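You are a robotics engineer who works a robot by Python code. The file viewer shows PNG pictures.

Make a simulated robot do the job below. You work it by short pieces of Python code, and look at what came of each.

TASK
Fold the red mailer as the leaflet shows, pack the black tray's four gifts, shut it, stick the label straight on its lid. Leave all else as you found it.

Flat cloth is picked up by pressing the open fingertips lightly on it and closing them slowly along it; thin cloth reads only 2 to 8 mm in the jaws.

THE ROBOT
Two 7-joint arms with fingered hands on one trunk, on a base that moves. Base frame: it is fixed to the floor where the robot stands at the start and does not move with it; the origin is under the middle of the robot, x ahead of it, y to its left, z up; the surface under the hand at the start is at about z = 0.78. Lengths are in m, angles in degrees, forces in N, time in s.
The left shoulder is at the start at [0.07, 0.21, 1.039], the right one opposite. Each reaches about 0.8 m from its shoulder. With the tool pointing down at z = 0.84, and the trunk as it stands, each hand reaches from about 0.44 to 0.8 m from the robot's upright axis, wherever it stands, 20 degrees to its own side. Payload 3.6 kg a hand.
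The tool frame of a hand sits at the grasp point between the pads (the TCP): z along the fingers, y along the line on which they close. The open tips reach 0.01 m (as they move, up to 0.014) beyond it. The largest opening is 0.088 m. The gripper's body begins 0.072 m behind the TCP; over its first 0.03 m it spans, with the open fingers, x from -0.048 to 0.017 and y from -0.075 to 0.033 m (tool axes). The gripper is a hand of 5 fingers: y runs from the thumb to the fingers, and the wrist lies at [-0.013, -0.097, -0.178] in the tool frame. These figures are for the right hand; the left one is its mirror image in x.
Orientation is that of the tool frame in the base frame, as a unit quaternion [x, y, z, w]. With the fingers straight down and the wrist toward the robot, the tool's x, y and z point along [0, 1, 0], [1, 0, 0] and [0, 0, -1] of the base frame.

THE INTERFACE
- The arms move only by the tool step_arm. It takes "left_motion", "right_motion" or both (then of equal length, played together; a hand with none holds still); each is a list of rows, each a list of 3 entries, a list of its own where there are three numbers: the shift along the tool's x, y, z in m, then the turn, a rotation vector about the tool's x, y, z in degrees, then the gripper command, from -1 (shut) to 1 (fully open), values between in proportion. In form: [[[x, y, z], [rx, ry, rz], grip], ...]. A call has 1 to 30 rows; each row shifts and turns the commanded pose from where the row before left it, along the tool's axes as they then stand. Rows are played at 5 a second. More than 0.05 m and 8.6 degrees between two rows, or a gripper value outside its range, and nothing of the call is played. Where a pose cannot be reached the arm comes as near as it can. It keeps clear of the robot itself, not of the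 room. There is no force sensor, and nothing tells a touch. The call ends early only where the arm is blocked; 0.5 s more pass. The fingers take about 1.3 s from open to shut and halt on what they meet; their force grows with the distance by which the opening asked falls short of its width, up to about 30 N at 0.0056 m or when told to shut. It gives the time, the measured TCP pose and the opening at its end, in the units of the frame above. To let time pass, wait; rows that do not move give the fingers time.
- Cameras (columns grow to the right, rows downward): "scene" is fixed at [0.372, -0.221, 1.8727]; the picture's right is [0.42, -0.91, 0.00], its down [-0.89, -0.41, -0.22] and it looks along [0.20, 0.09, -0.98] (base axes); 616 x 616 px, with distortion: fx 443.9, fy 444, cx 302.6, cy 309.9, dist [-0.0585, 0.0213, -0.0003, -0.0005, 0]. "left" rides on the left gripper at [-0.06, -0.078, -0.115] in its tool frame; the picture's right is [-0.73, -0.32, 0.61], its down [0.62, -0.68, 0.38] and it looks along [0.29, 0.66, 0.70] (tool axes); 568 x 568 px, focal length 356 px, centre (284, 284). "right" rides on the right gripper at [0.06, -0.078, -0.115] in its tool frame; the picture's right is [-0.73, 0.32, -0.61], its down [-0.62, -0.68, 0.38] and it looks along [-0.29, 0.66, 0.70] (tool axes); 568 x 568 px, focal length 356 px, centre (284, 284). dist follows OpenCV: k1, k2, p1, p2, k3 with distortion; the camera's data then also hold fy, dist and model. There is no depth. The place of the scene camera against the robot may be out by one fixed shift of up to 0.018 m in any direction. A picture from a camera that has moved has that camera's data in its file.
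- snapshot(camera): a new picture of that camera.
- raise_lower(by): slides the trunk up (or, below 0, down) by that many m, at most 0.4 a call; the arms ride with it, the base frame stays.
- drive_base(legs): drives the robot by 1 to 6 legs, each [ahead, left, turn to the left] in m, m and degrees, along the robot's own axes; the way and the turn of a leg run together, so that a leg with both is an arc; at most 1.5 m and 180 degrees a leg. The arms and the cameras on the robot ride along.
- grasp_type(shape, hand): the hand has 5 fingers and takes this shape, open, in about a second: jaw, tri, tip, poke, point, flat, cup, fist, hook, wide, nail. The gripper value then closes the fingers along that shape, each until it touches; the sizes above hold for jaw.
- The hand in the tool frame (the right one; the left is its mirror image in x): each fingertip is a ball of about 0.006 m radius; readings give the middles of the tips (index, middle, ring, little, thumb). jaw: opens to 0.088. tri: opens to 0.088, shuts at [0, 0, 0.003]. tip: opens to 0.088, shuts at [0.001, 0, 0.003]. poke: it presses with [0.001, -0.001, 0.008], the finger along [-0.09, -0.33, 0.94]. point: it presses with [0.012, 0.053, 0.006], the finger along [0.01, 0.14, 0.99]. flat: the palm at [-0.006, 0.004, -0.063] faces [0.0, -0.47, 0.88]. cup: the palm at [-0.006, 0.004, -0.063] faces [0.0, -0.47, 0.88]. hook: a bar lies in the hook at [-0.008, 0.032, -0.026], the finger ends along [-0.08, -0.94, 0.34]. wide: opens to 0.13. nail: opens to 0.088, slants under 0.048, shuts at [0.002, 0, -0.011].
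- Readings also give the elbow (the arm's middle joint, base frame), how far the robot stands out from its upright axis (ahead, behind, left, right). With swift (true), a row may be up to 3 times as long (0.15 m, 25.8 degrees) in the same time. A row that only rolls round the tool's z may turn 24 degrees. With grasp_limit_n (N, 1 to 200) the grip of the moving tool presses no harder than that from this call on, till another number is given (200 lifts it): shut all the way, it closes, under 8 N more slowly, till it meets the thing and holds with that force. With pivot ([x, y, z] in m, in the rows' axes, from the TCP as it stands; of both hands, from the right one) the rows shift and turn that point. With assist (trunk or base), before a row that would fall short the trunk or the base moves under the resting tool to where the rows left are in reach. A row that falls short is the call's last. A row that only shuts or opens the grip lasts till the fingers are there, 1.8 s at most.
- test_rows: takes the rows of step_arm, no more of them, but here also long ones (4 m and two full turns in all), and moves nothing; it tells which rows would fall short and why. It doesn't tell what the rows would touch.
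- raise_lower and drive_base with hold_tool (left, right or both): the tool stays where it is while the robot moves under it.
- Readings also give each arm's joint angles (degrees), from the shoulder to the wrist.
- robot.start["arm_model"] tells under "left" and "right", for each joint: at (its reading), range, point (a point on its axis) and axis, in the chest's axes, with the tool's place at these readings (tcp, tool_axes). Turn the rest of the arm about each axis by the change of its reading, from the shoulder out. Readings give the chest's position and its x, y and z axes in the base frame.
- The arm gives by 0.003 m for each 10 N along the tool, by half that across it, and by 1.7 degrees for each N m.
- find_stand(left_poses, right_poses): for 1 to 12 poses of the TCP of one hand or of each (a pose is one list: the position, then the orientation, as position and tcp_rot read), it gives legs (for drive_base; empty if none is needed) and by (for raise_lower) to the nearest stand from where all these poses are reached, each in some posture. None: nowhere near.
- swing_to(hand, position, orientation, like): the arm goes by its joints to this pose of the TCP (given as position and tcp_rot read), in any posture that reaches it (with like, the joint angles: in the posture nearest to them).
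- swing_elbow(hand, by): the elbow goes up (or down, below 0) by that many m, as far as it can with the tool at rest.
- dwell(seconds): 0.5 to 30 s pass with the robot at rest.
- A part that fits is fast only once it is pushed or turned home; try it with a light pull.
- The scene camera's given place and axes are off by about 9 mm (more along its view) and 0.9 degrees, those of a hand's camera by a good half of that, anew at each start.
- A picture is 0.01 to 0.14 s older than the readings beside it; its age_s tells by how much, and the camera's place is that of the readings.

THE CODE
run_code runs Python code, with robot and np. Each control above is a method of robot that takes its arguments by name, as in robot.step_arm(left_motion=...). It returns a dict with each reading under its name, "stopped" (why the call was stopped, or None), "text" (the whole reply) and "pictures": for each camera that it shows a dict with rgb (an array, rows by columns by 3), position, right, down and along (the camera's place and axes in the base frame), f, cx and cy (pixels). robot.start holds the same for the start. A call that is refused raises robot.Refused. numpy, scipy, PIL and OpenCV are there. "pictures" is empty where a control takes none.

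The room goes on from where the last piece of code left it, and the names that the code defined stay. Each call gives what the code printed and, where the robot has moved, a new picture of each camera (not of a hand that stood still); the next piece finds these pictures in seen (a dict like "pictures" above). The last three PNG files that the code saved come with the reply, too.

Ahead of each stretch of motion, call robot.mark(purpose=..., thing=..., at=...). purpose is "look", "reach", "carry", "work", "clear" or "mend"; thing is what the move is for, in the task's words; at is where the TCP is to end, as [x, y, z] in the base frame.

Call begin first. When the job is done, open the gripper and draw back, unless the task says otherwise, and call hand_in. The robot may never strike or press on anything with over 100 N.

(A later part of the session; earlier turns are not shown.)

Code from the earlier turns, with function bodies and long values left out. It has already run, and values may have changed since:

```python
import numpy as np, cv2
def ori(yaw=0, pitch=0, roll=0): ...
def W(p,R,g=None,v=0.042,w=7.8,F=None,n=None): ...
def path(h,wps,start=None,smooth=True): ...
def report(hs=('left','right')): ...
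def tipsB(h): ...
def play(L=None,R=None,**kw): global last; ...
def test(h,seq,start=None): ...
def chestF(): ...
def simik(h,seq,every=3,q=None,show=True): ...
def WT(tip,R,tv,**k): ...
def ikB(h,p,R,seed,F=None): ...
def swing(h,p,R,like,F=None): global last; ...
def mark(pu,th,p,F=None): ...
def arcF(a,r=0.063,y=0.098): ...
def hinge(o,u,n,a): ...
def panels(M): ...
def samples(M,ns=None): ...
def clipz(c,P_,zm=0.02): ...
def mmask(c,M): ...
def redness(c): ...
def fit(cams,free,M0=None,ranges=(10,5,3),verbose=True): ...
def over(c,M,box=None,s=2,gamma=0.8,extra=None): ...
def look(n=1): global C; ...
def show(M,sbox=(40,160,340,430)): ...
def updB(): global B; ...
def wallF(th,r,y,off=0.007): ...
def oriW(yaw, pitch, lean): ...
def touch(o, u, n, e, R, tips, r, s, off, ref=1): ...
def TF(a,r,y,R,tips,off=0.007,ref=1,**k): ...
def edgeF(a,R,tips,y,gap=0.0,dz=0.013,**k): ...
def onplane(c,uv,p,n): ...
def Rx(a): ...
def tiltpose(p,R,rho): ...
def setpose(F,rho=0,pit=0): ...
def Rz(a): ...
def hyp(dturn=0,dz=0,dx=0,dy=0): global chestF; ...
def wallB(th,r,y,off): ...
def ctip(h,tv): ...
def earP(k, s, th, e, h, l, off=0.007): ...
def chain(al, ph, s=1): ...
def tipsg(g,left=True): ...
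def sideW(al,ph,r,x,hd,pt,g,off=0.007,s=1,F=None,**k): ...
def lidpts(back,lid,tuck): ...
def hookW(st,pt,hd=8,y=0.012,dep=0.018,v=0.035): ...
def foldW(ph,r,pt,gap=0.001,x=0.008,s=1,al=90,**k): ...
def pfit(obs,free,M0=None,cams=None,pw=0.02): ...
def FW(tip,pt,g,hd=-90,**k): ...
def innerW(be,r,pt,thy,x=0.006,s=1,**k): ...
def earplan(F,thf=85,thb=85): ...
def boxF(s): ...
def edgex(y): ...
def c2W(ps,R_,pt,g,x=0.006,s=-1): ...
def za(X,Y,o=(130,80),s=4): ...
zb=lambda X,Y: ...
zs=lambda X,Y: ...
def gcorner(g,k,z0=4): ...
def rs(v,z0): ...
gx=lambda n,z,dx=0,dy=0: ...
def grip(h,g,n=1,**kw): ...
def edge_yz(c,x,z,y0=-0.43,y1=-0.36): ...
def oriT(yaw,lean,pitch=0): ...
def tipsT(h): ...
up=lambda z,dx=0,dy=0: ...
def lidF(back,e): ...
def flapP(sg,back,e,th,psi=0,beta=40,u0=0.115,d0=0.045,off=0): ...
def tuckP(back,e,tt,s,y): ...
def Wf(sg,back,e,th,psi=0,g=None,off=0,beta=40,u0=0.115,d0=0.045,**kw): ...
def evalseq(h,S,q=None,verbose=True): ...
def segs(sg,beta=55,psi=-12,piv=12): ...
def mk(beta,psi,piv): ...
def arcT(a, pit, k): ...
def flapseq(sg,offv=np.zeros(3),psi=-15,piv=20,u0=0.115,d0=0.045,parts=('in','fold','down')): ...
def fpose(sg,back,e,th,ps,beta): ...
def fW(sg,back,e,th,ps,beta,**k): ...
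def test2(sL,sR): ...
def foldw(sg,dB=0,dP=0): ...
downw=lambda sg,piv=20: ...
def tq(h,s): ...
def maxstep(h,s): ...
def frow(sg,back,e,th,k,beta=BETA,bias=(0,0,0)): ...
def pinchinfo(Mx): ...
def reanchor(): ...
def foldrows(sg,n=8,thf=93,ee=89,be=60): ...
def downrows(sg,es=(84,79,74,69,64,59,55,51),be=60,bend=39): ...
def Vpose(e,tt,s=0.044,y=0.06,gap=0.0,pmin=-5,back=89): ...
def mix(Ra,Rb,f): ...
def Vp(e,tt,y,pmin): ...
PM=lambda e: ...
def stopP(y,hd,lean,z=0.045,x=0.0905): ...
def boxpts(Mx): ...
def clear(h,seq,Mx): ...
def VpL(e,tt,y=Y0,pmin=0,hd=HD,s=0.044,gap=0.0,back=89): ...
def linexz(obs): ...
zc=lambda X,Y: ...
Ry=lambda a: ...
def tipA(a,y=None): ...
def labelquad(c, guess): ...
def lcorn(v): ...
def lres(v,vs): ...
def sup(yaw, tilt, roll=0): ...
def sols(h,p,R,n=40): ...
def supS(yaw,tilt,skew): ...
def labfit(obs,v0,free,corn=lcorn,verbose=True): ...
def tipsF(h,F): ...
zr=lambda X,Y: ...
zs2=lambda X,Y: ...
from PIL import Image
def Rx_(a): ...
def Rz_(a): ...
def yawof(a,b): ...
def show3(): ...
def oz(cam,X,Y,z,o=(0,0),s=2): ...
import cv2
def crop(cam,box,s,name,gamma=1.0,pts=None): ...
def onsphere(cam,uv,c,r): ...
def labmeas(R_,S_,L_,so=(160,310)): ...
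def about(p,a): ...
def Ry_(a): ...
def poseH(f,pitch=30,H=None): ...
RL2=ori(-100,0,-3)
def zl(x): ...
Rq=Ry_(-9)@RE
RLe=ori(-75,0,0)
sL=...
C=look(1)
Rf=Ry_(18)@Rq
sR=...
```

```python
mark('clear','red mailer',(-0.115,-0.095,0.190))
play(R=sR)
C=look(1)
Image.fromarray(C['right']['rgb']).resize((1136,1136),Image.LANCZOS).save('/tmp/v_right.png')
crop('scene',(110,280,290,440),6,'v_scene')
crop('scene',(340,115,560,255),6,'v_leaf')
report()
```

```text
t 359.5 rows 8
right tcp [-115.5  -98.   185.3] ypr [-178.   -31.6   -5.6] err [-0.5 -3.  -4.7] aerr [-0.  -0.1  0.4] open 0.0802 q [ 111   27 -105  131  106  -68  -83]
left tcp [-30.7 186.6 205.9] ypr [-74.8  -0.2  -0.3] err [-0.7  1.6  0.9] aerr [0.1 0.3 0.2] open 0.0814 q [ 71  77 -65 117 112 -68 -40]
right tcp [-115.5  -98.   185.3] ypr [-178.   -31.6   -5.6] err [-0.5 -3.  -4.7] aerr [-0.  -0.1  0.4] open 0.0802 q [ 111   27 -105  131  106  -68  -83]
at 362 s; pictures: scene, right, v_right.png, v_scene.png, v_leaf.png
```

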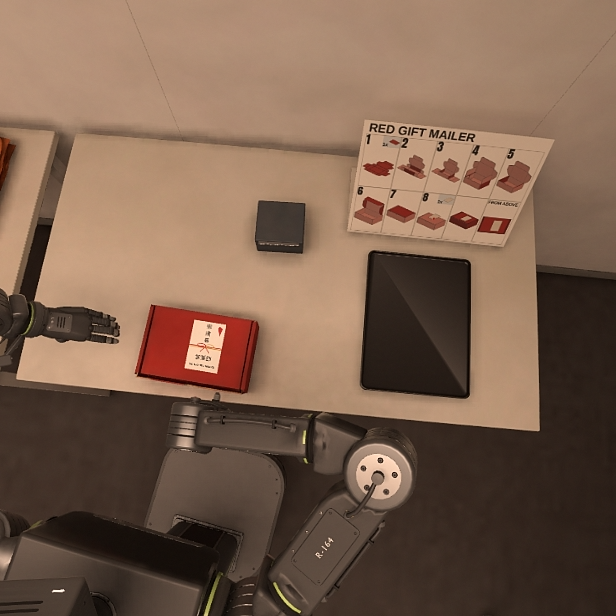

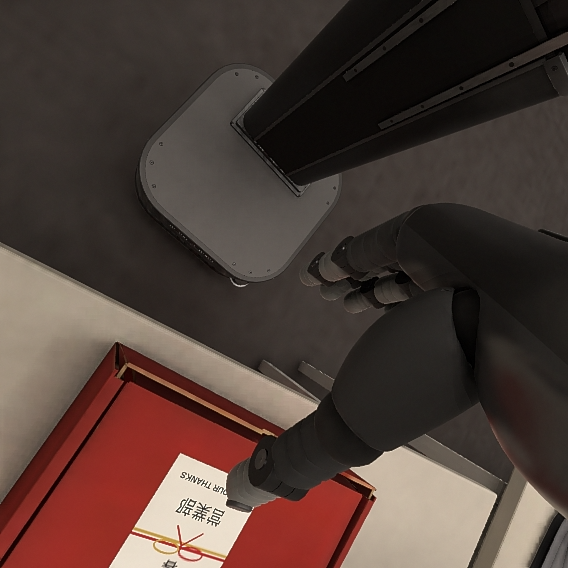

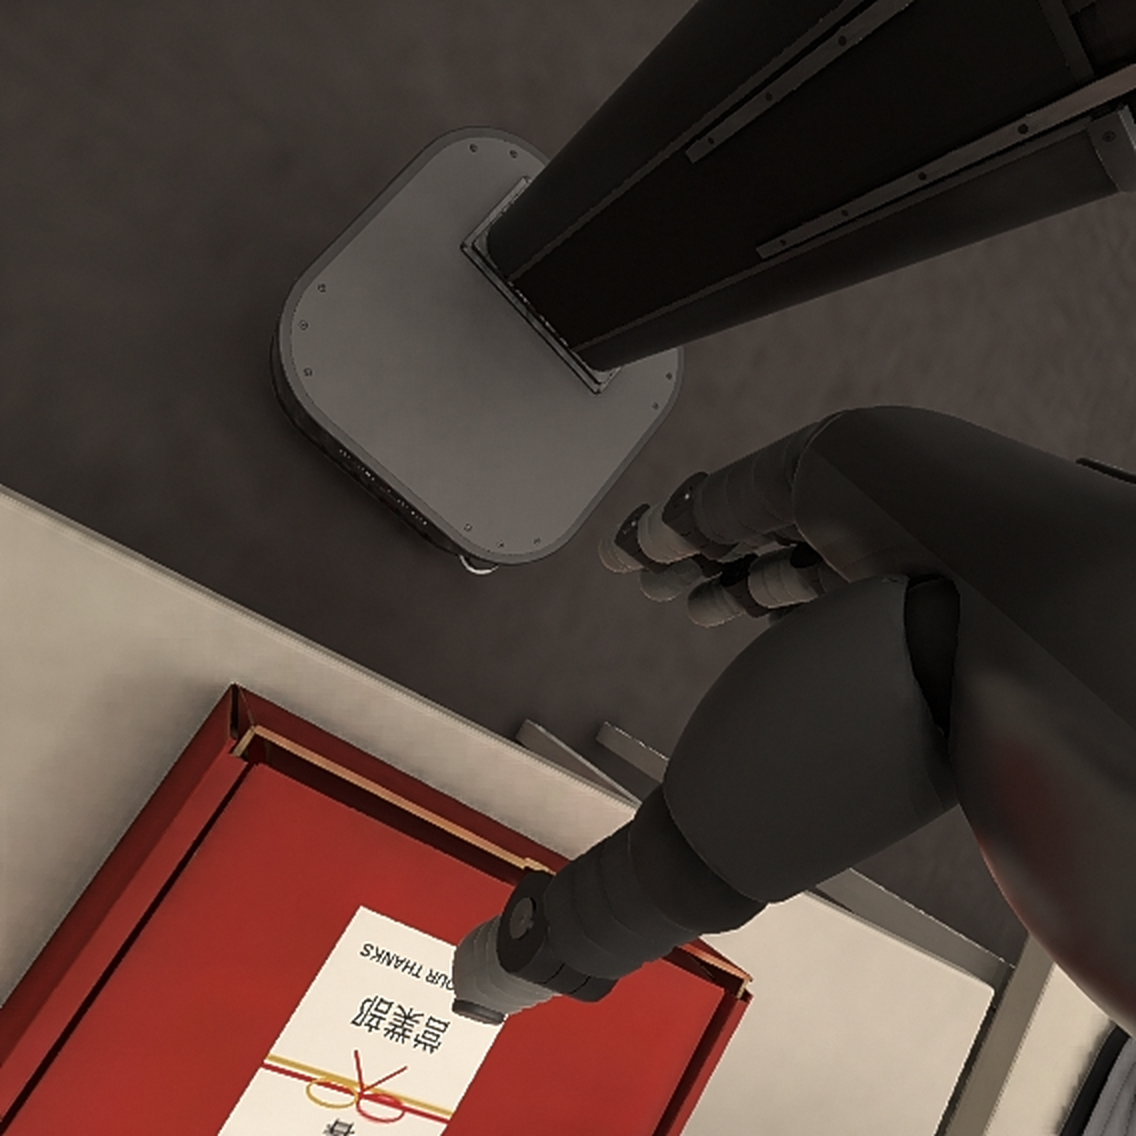

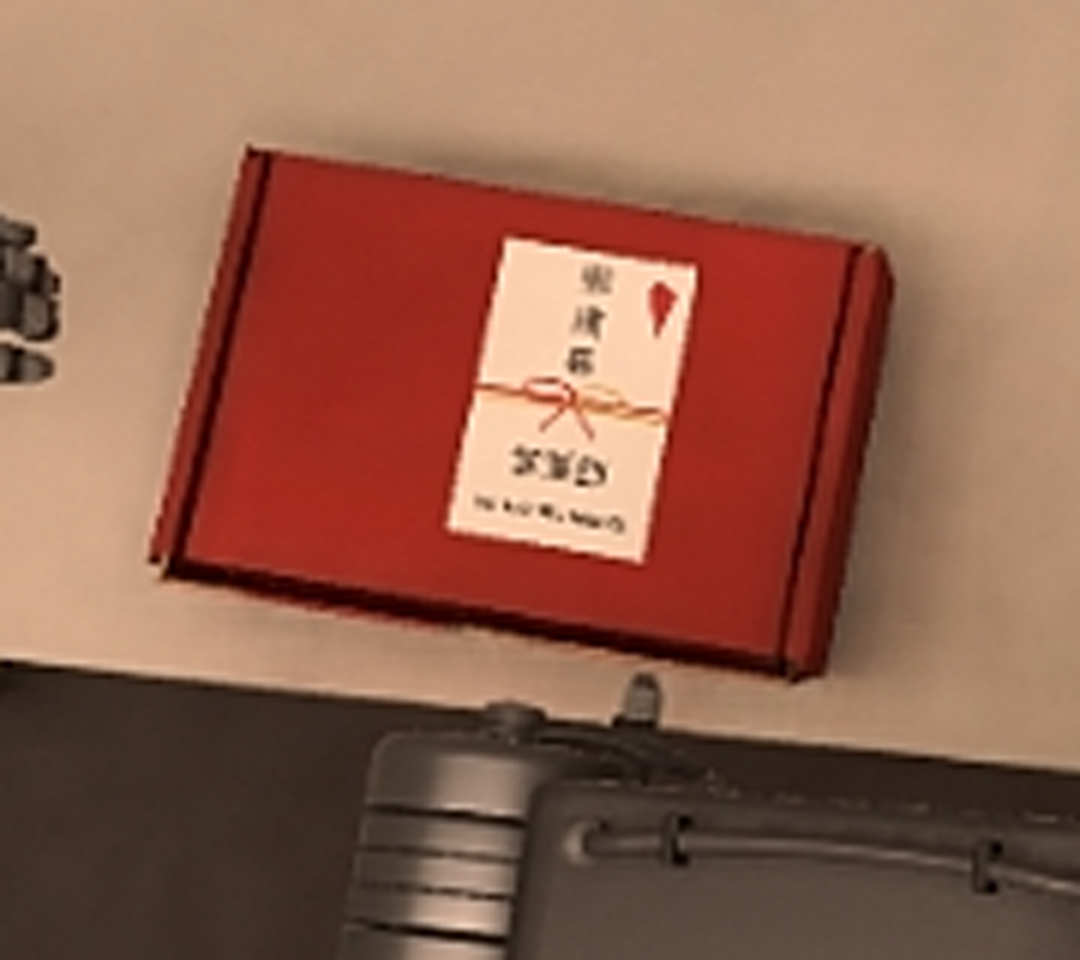

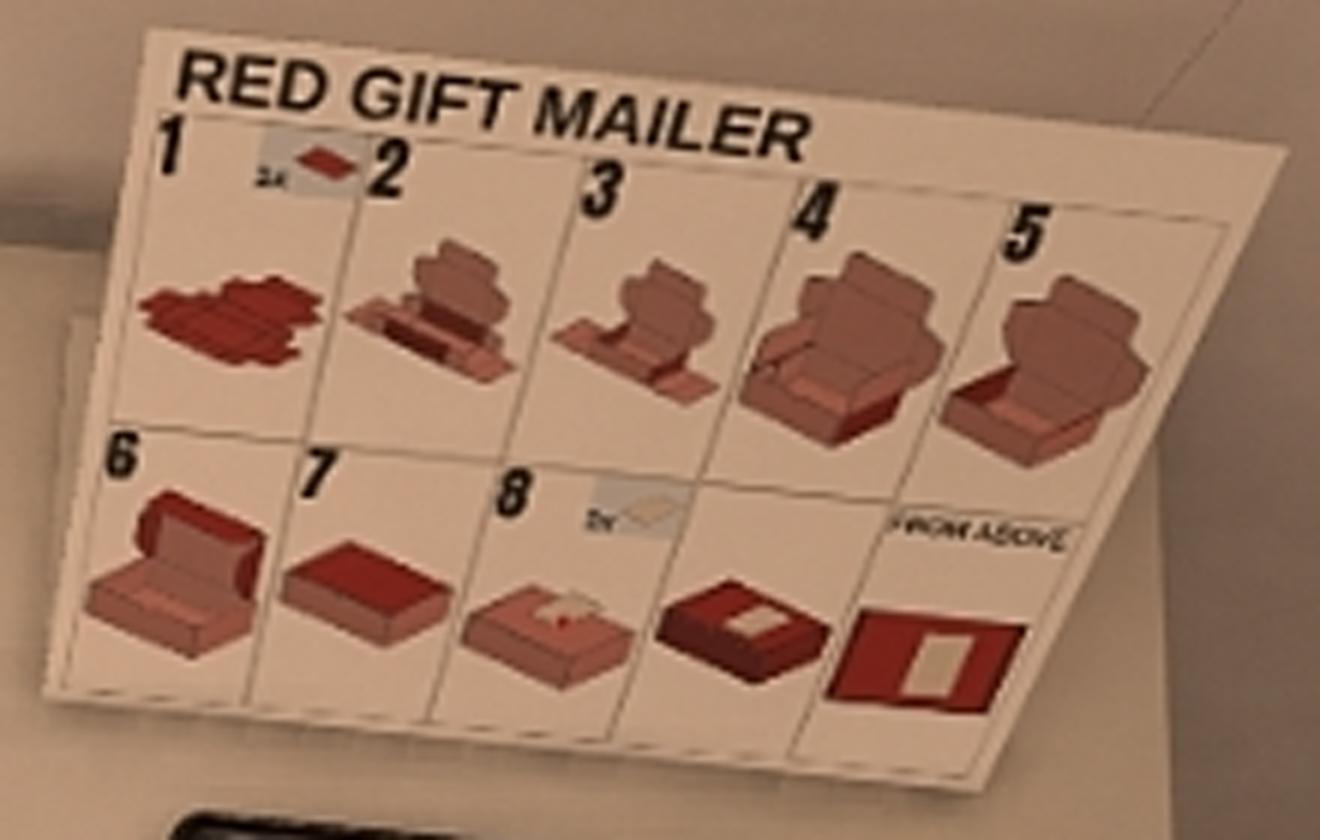

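```python
C0=C; C=look(1)
def s6(X,Y,z): return oz('scene',X,Y,z,(110,280),6)
lab={'farL':s6(504,236,.0775),'farR':s6(699,267,.0775),'nearR':s6(643,564,.075),'nearL':s6(446,528,.075)}
lid={'BL':s6(271,154,.078),'BR':s6(853,246,.078),'FR':s6(780,656,.0735),'FL':s6(183,556,.0735)}
def ang(a,b): d=b-a; return np.degrees(np.arctan2(d[1],d[0]))
al=np.mean([ang(lab['nearL'],lab['farL']),ang(lab['nearR'],lab['farR']),ang(lab['farR'],lab['farL'])-90,ang(lab['nearR'],lab['nearL'])-90])
ab=np.mean([ang(lid['FL'],lid['BL']),ang(lid['FR'],lid['BR']),ang(lid['BR'],lid['BL'])-90,ang(lid['FR'],lid['FL'])-90])
off=Rz_(-ab)@(np.mean(list(lab.values()),0)-np.mean(list(lid.values()),0))
print('label yaw',al,'lid yaw',ab,'offset',np.round(off,1))
a=robot.start['pictures']['scene']['rgb']; b=C['scene']['rgb']
Image.fromarray(np.hstack([a,b])).resize((1848,924),Image.LANCZOS).save('/tmp/cmp.png')
Image.fromarray(C['left']['rgb']).resize((1136,1136),Image.LANCZOS).save('/tmp/v_left.png')
for k in C: print(k,np.abs(cv2.GaussianBlur(C[k]['rgb'],(5,5),0).astype(int)-cv2.GaussianBlur(C0[k]['rgb'],(5,5),0)).max())
```

```text
label yaw 6.281557819555988 lid yaw 6.430587756848606 offset [  4.3 -20.1   0.5]
scene 16
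left 29
right 33
at 365 s; pictures: cmp.png, v_left.png
```

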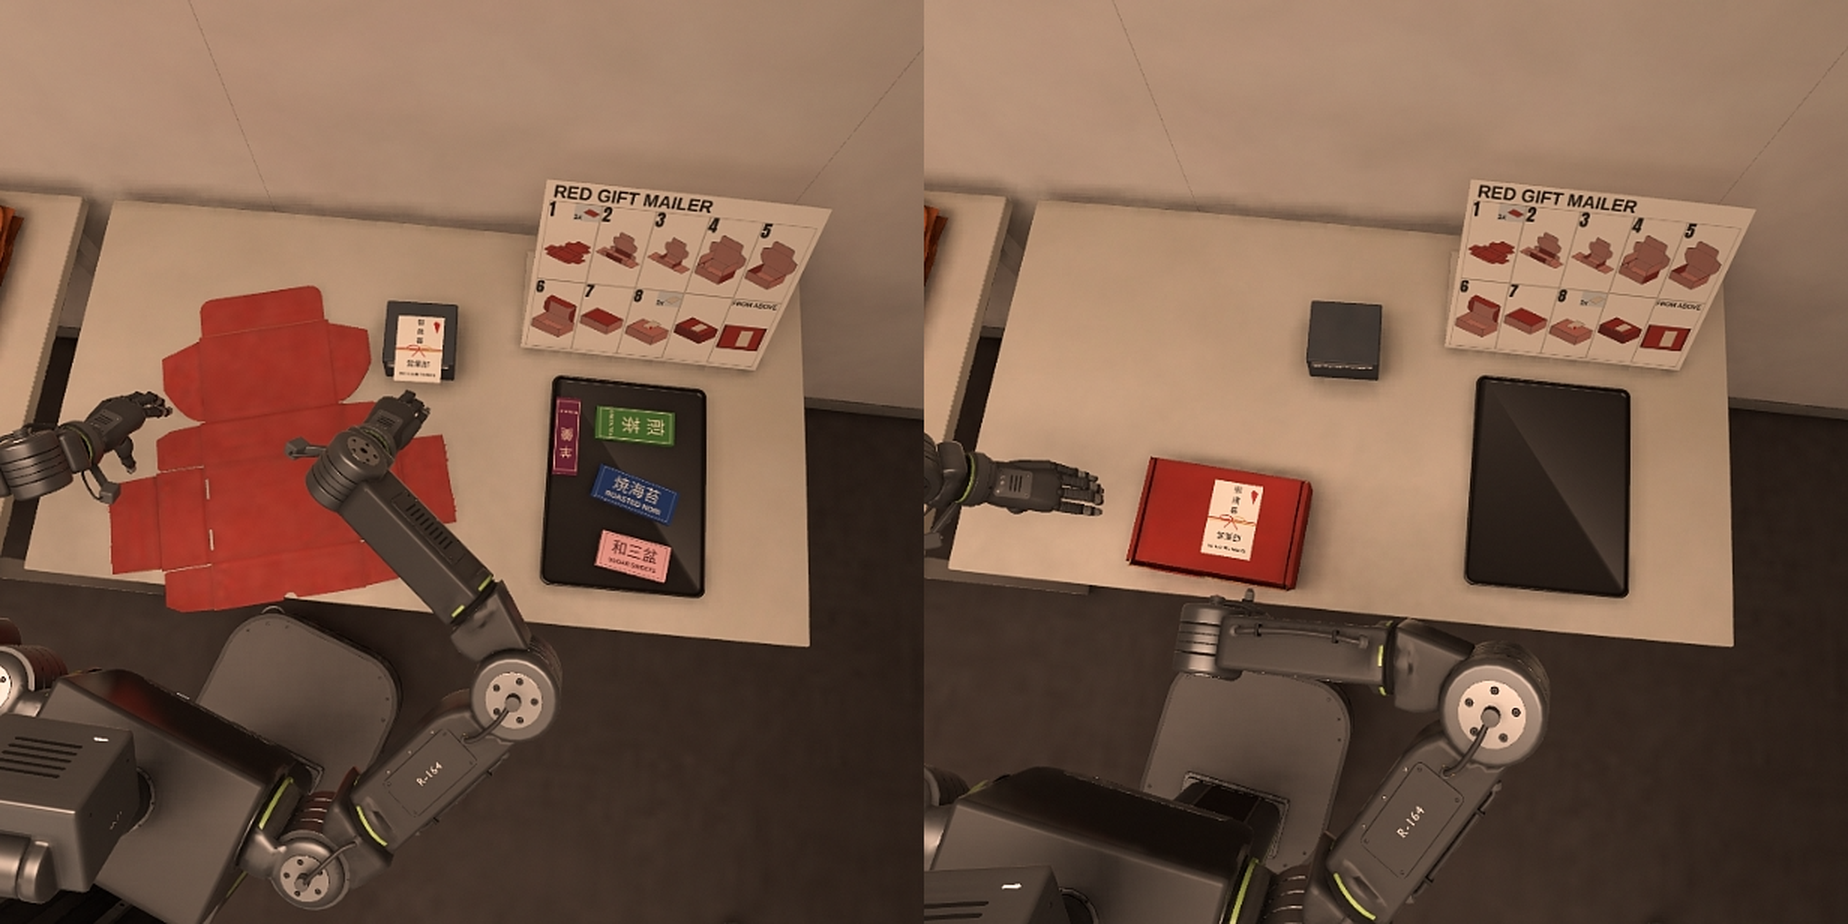

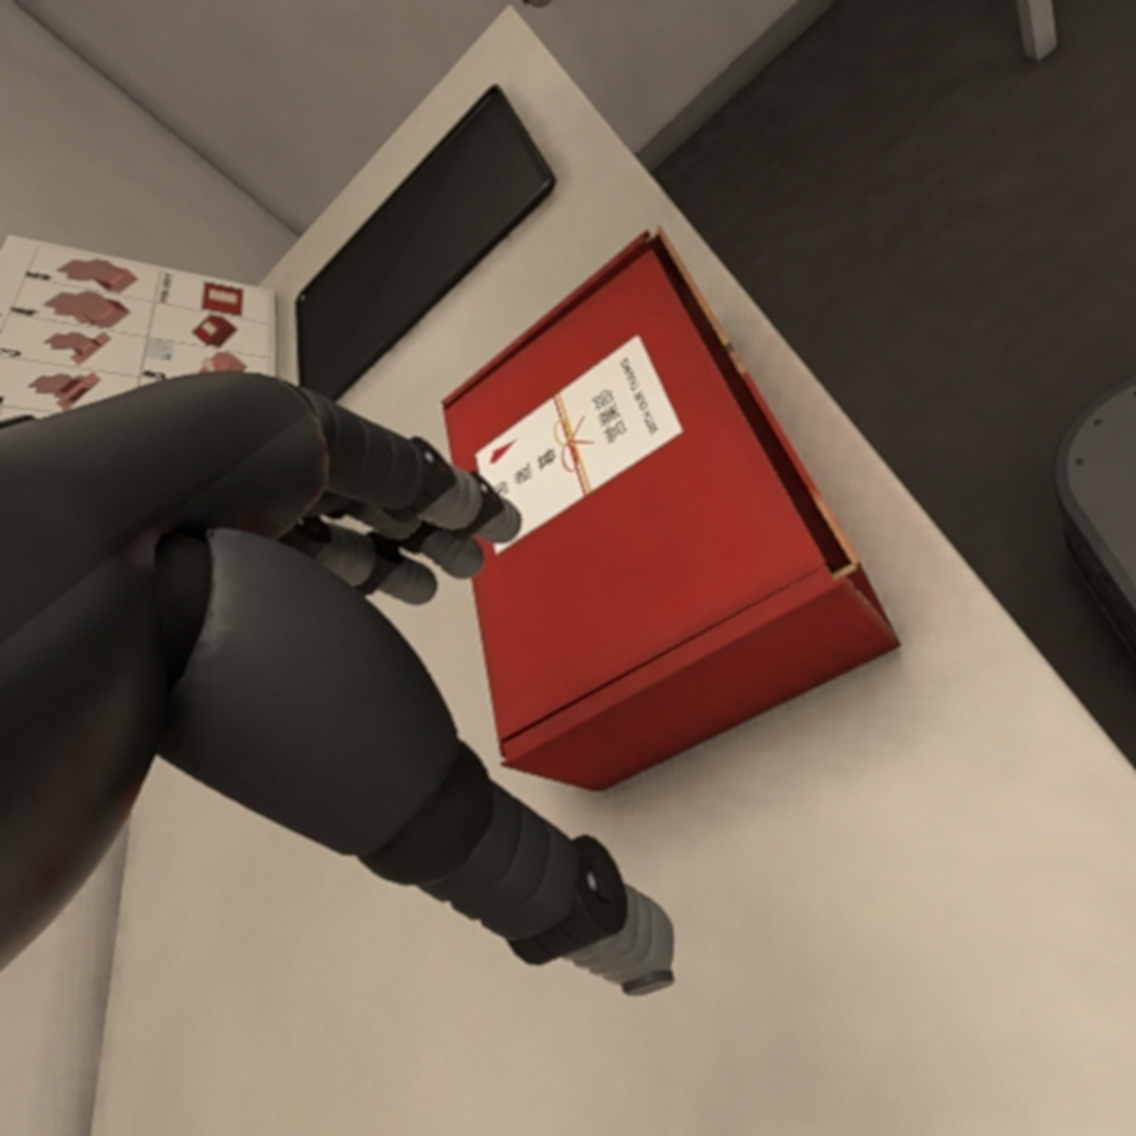

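Request:
hand_in()

```text
Handed in.
```

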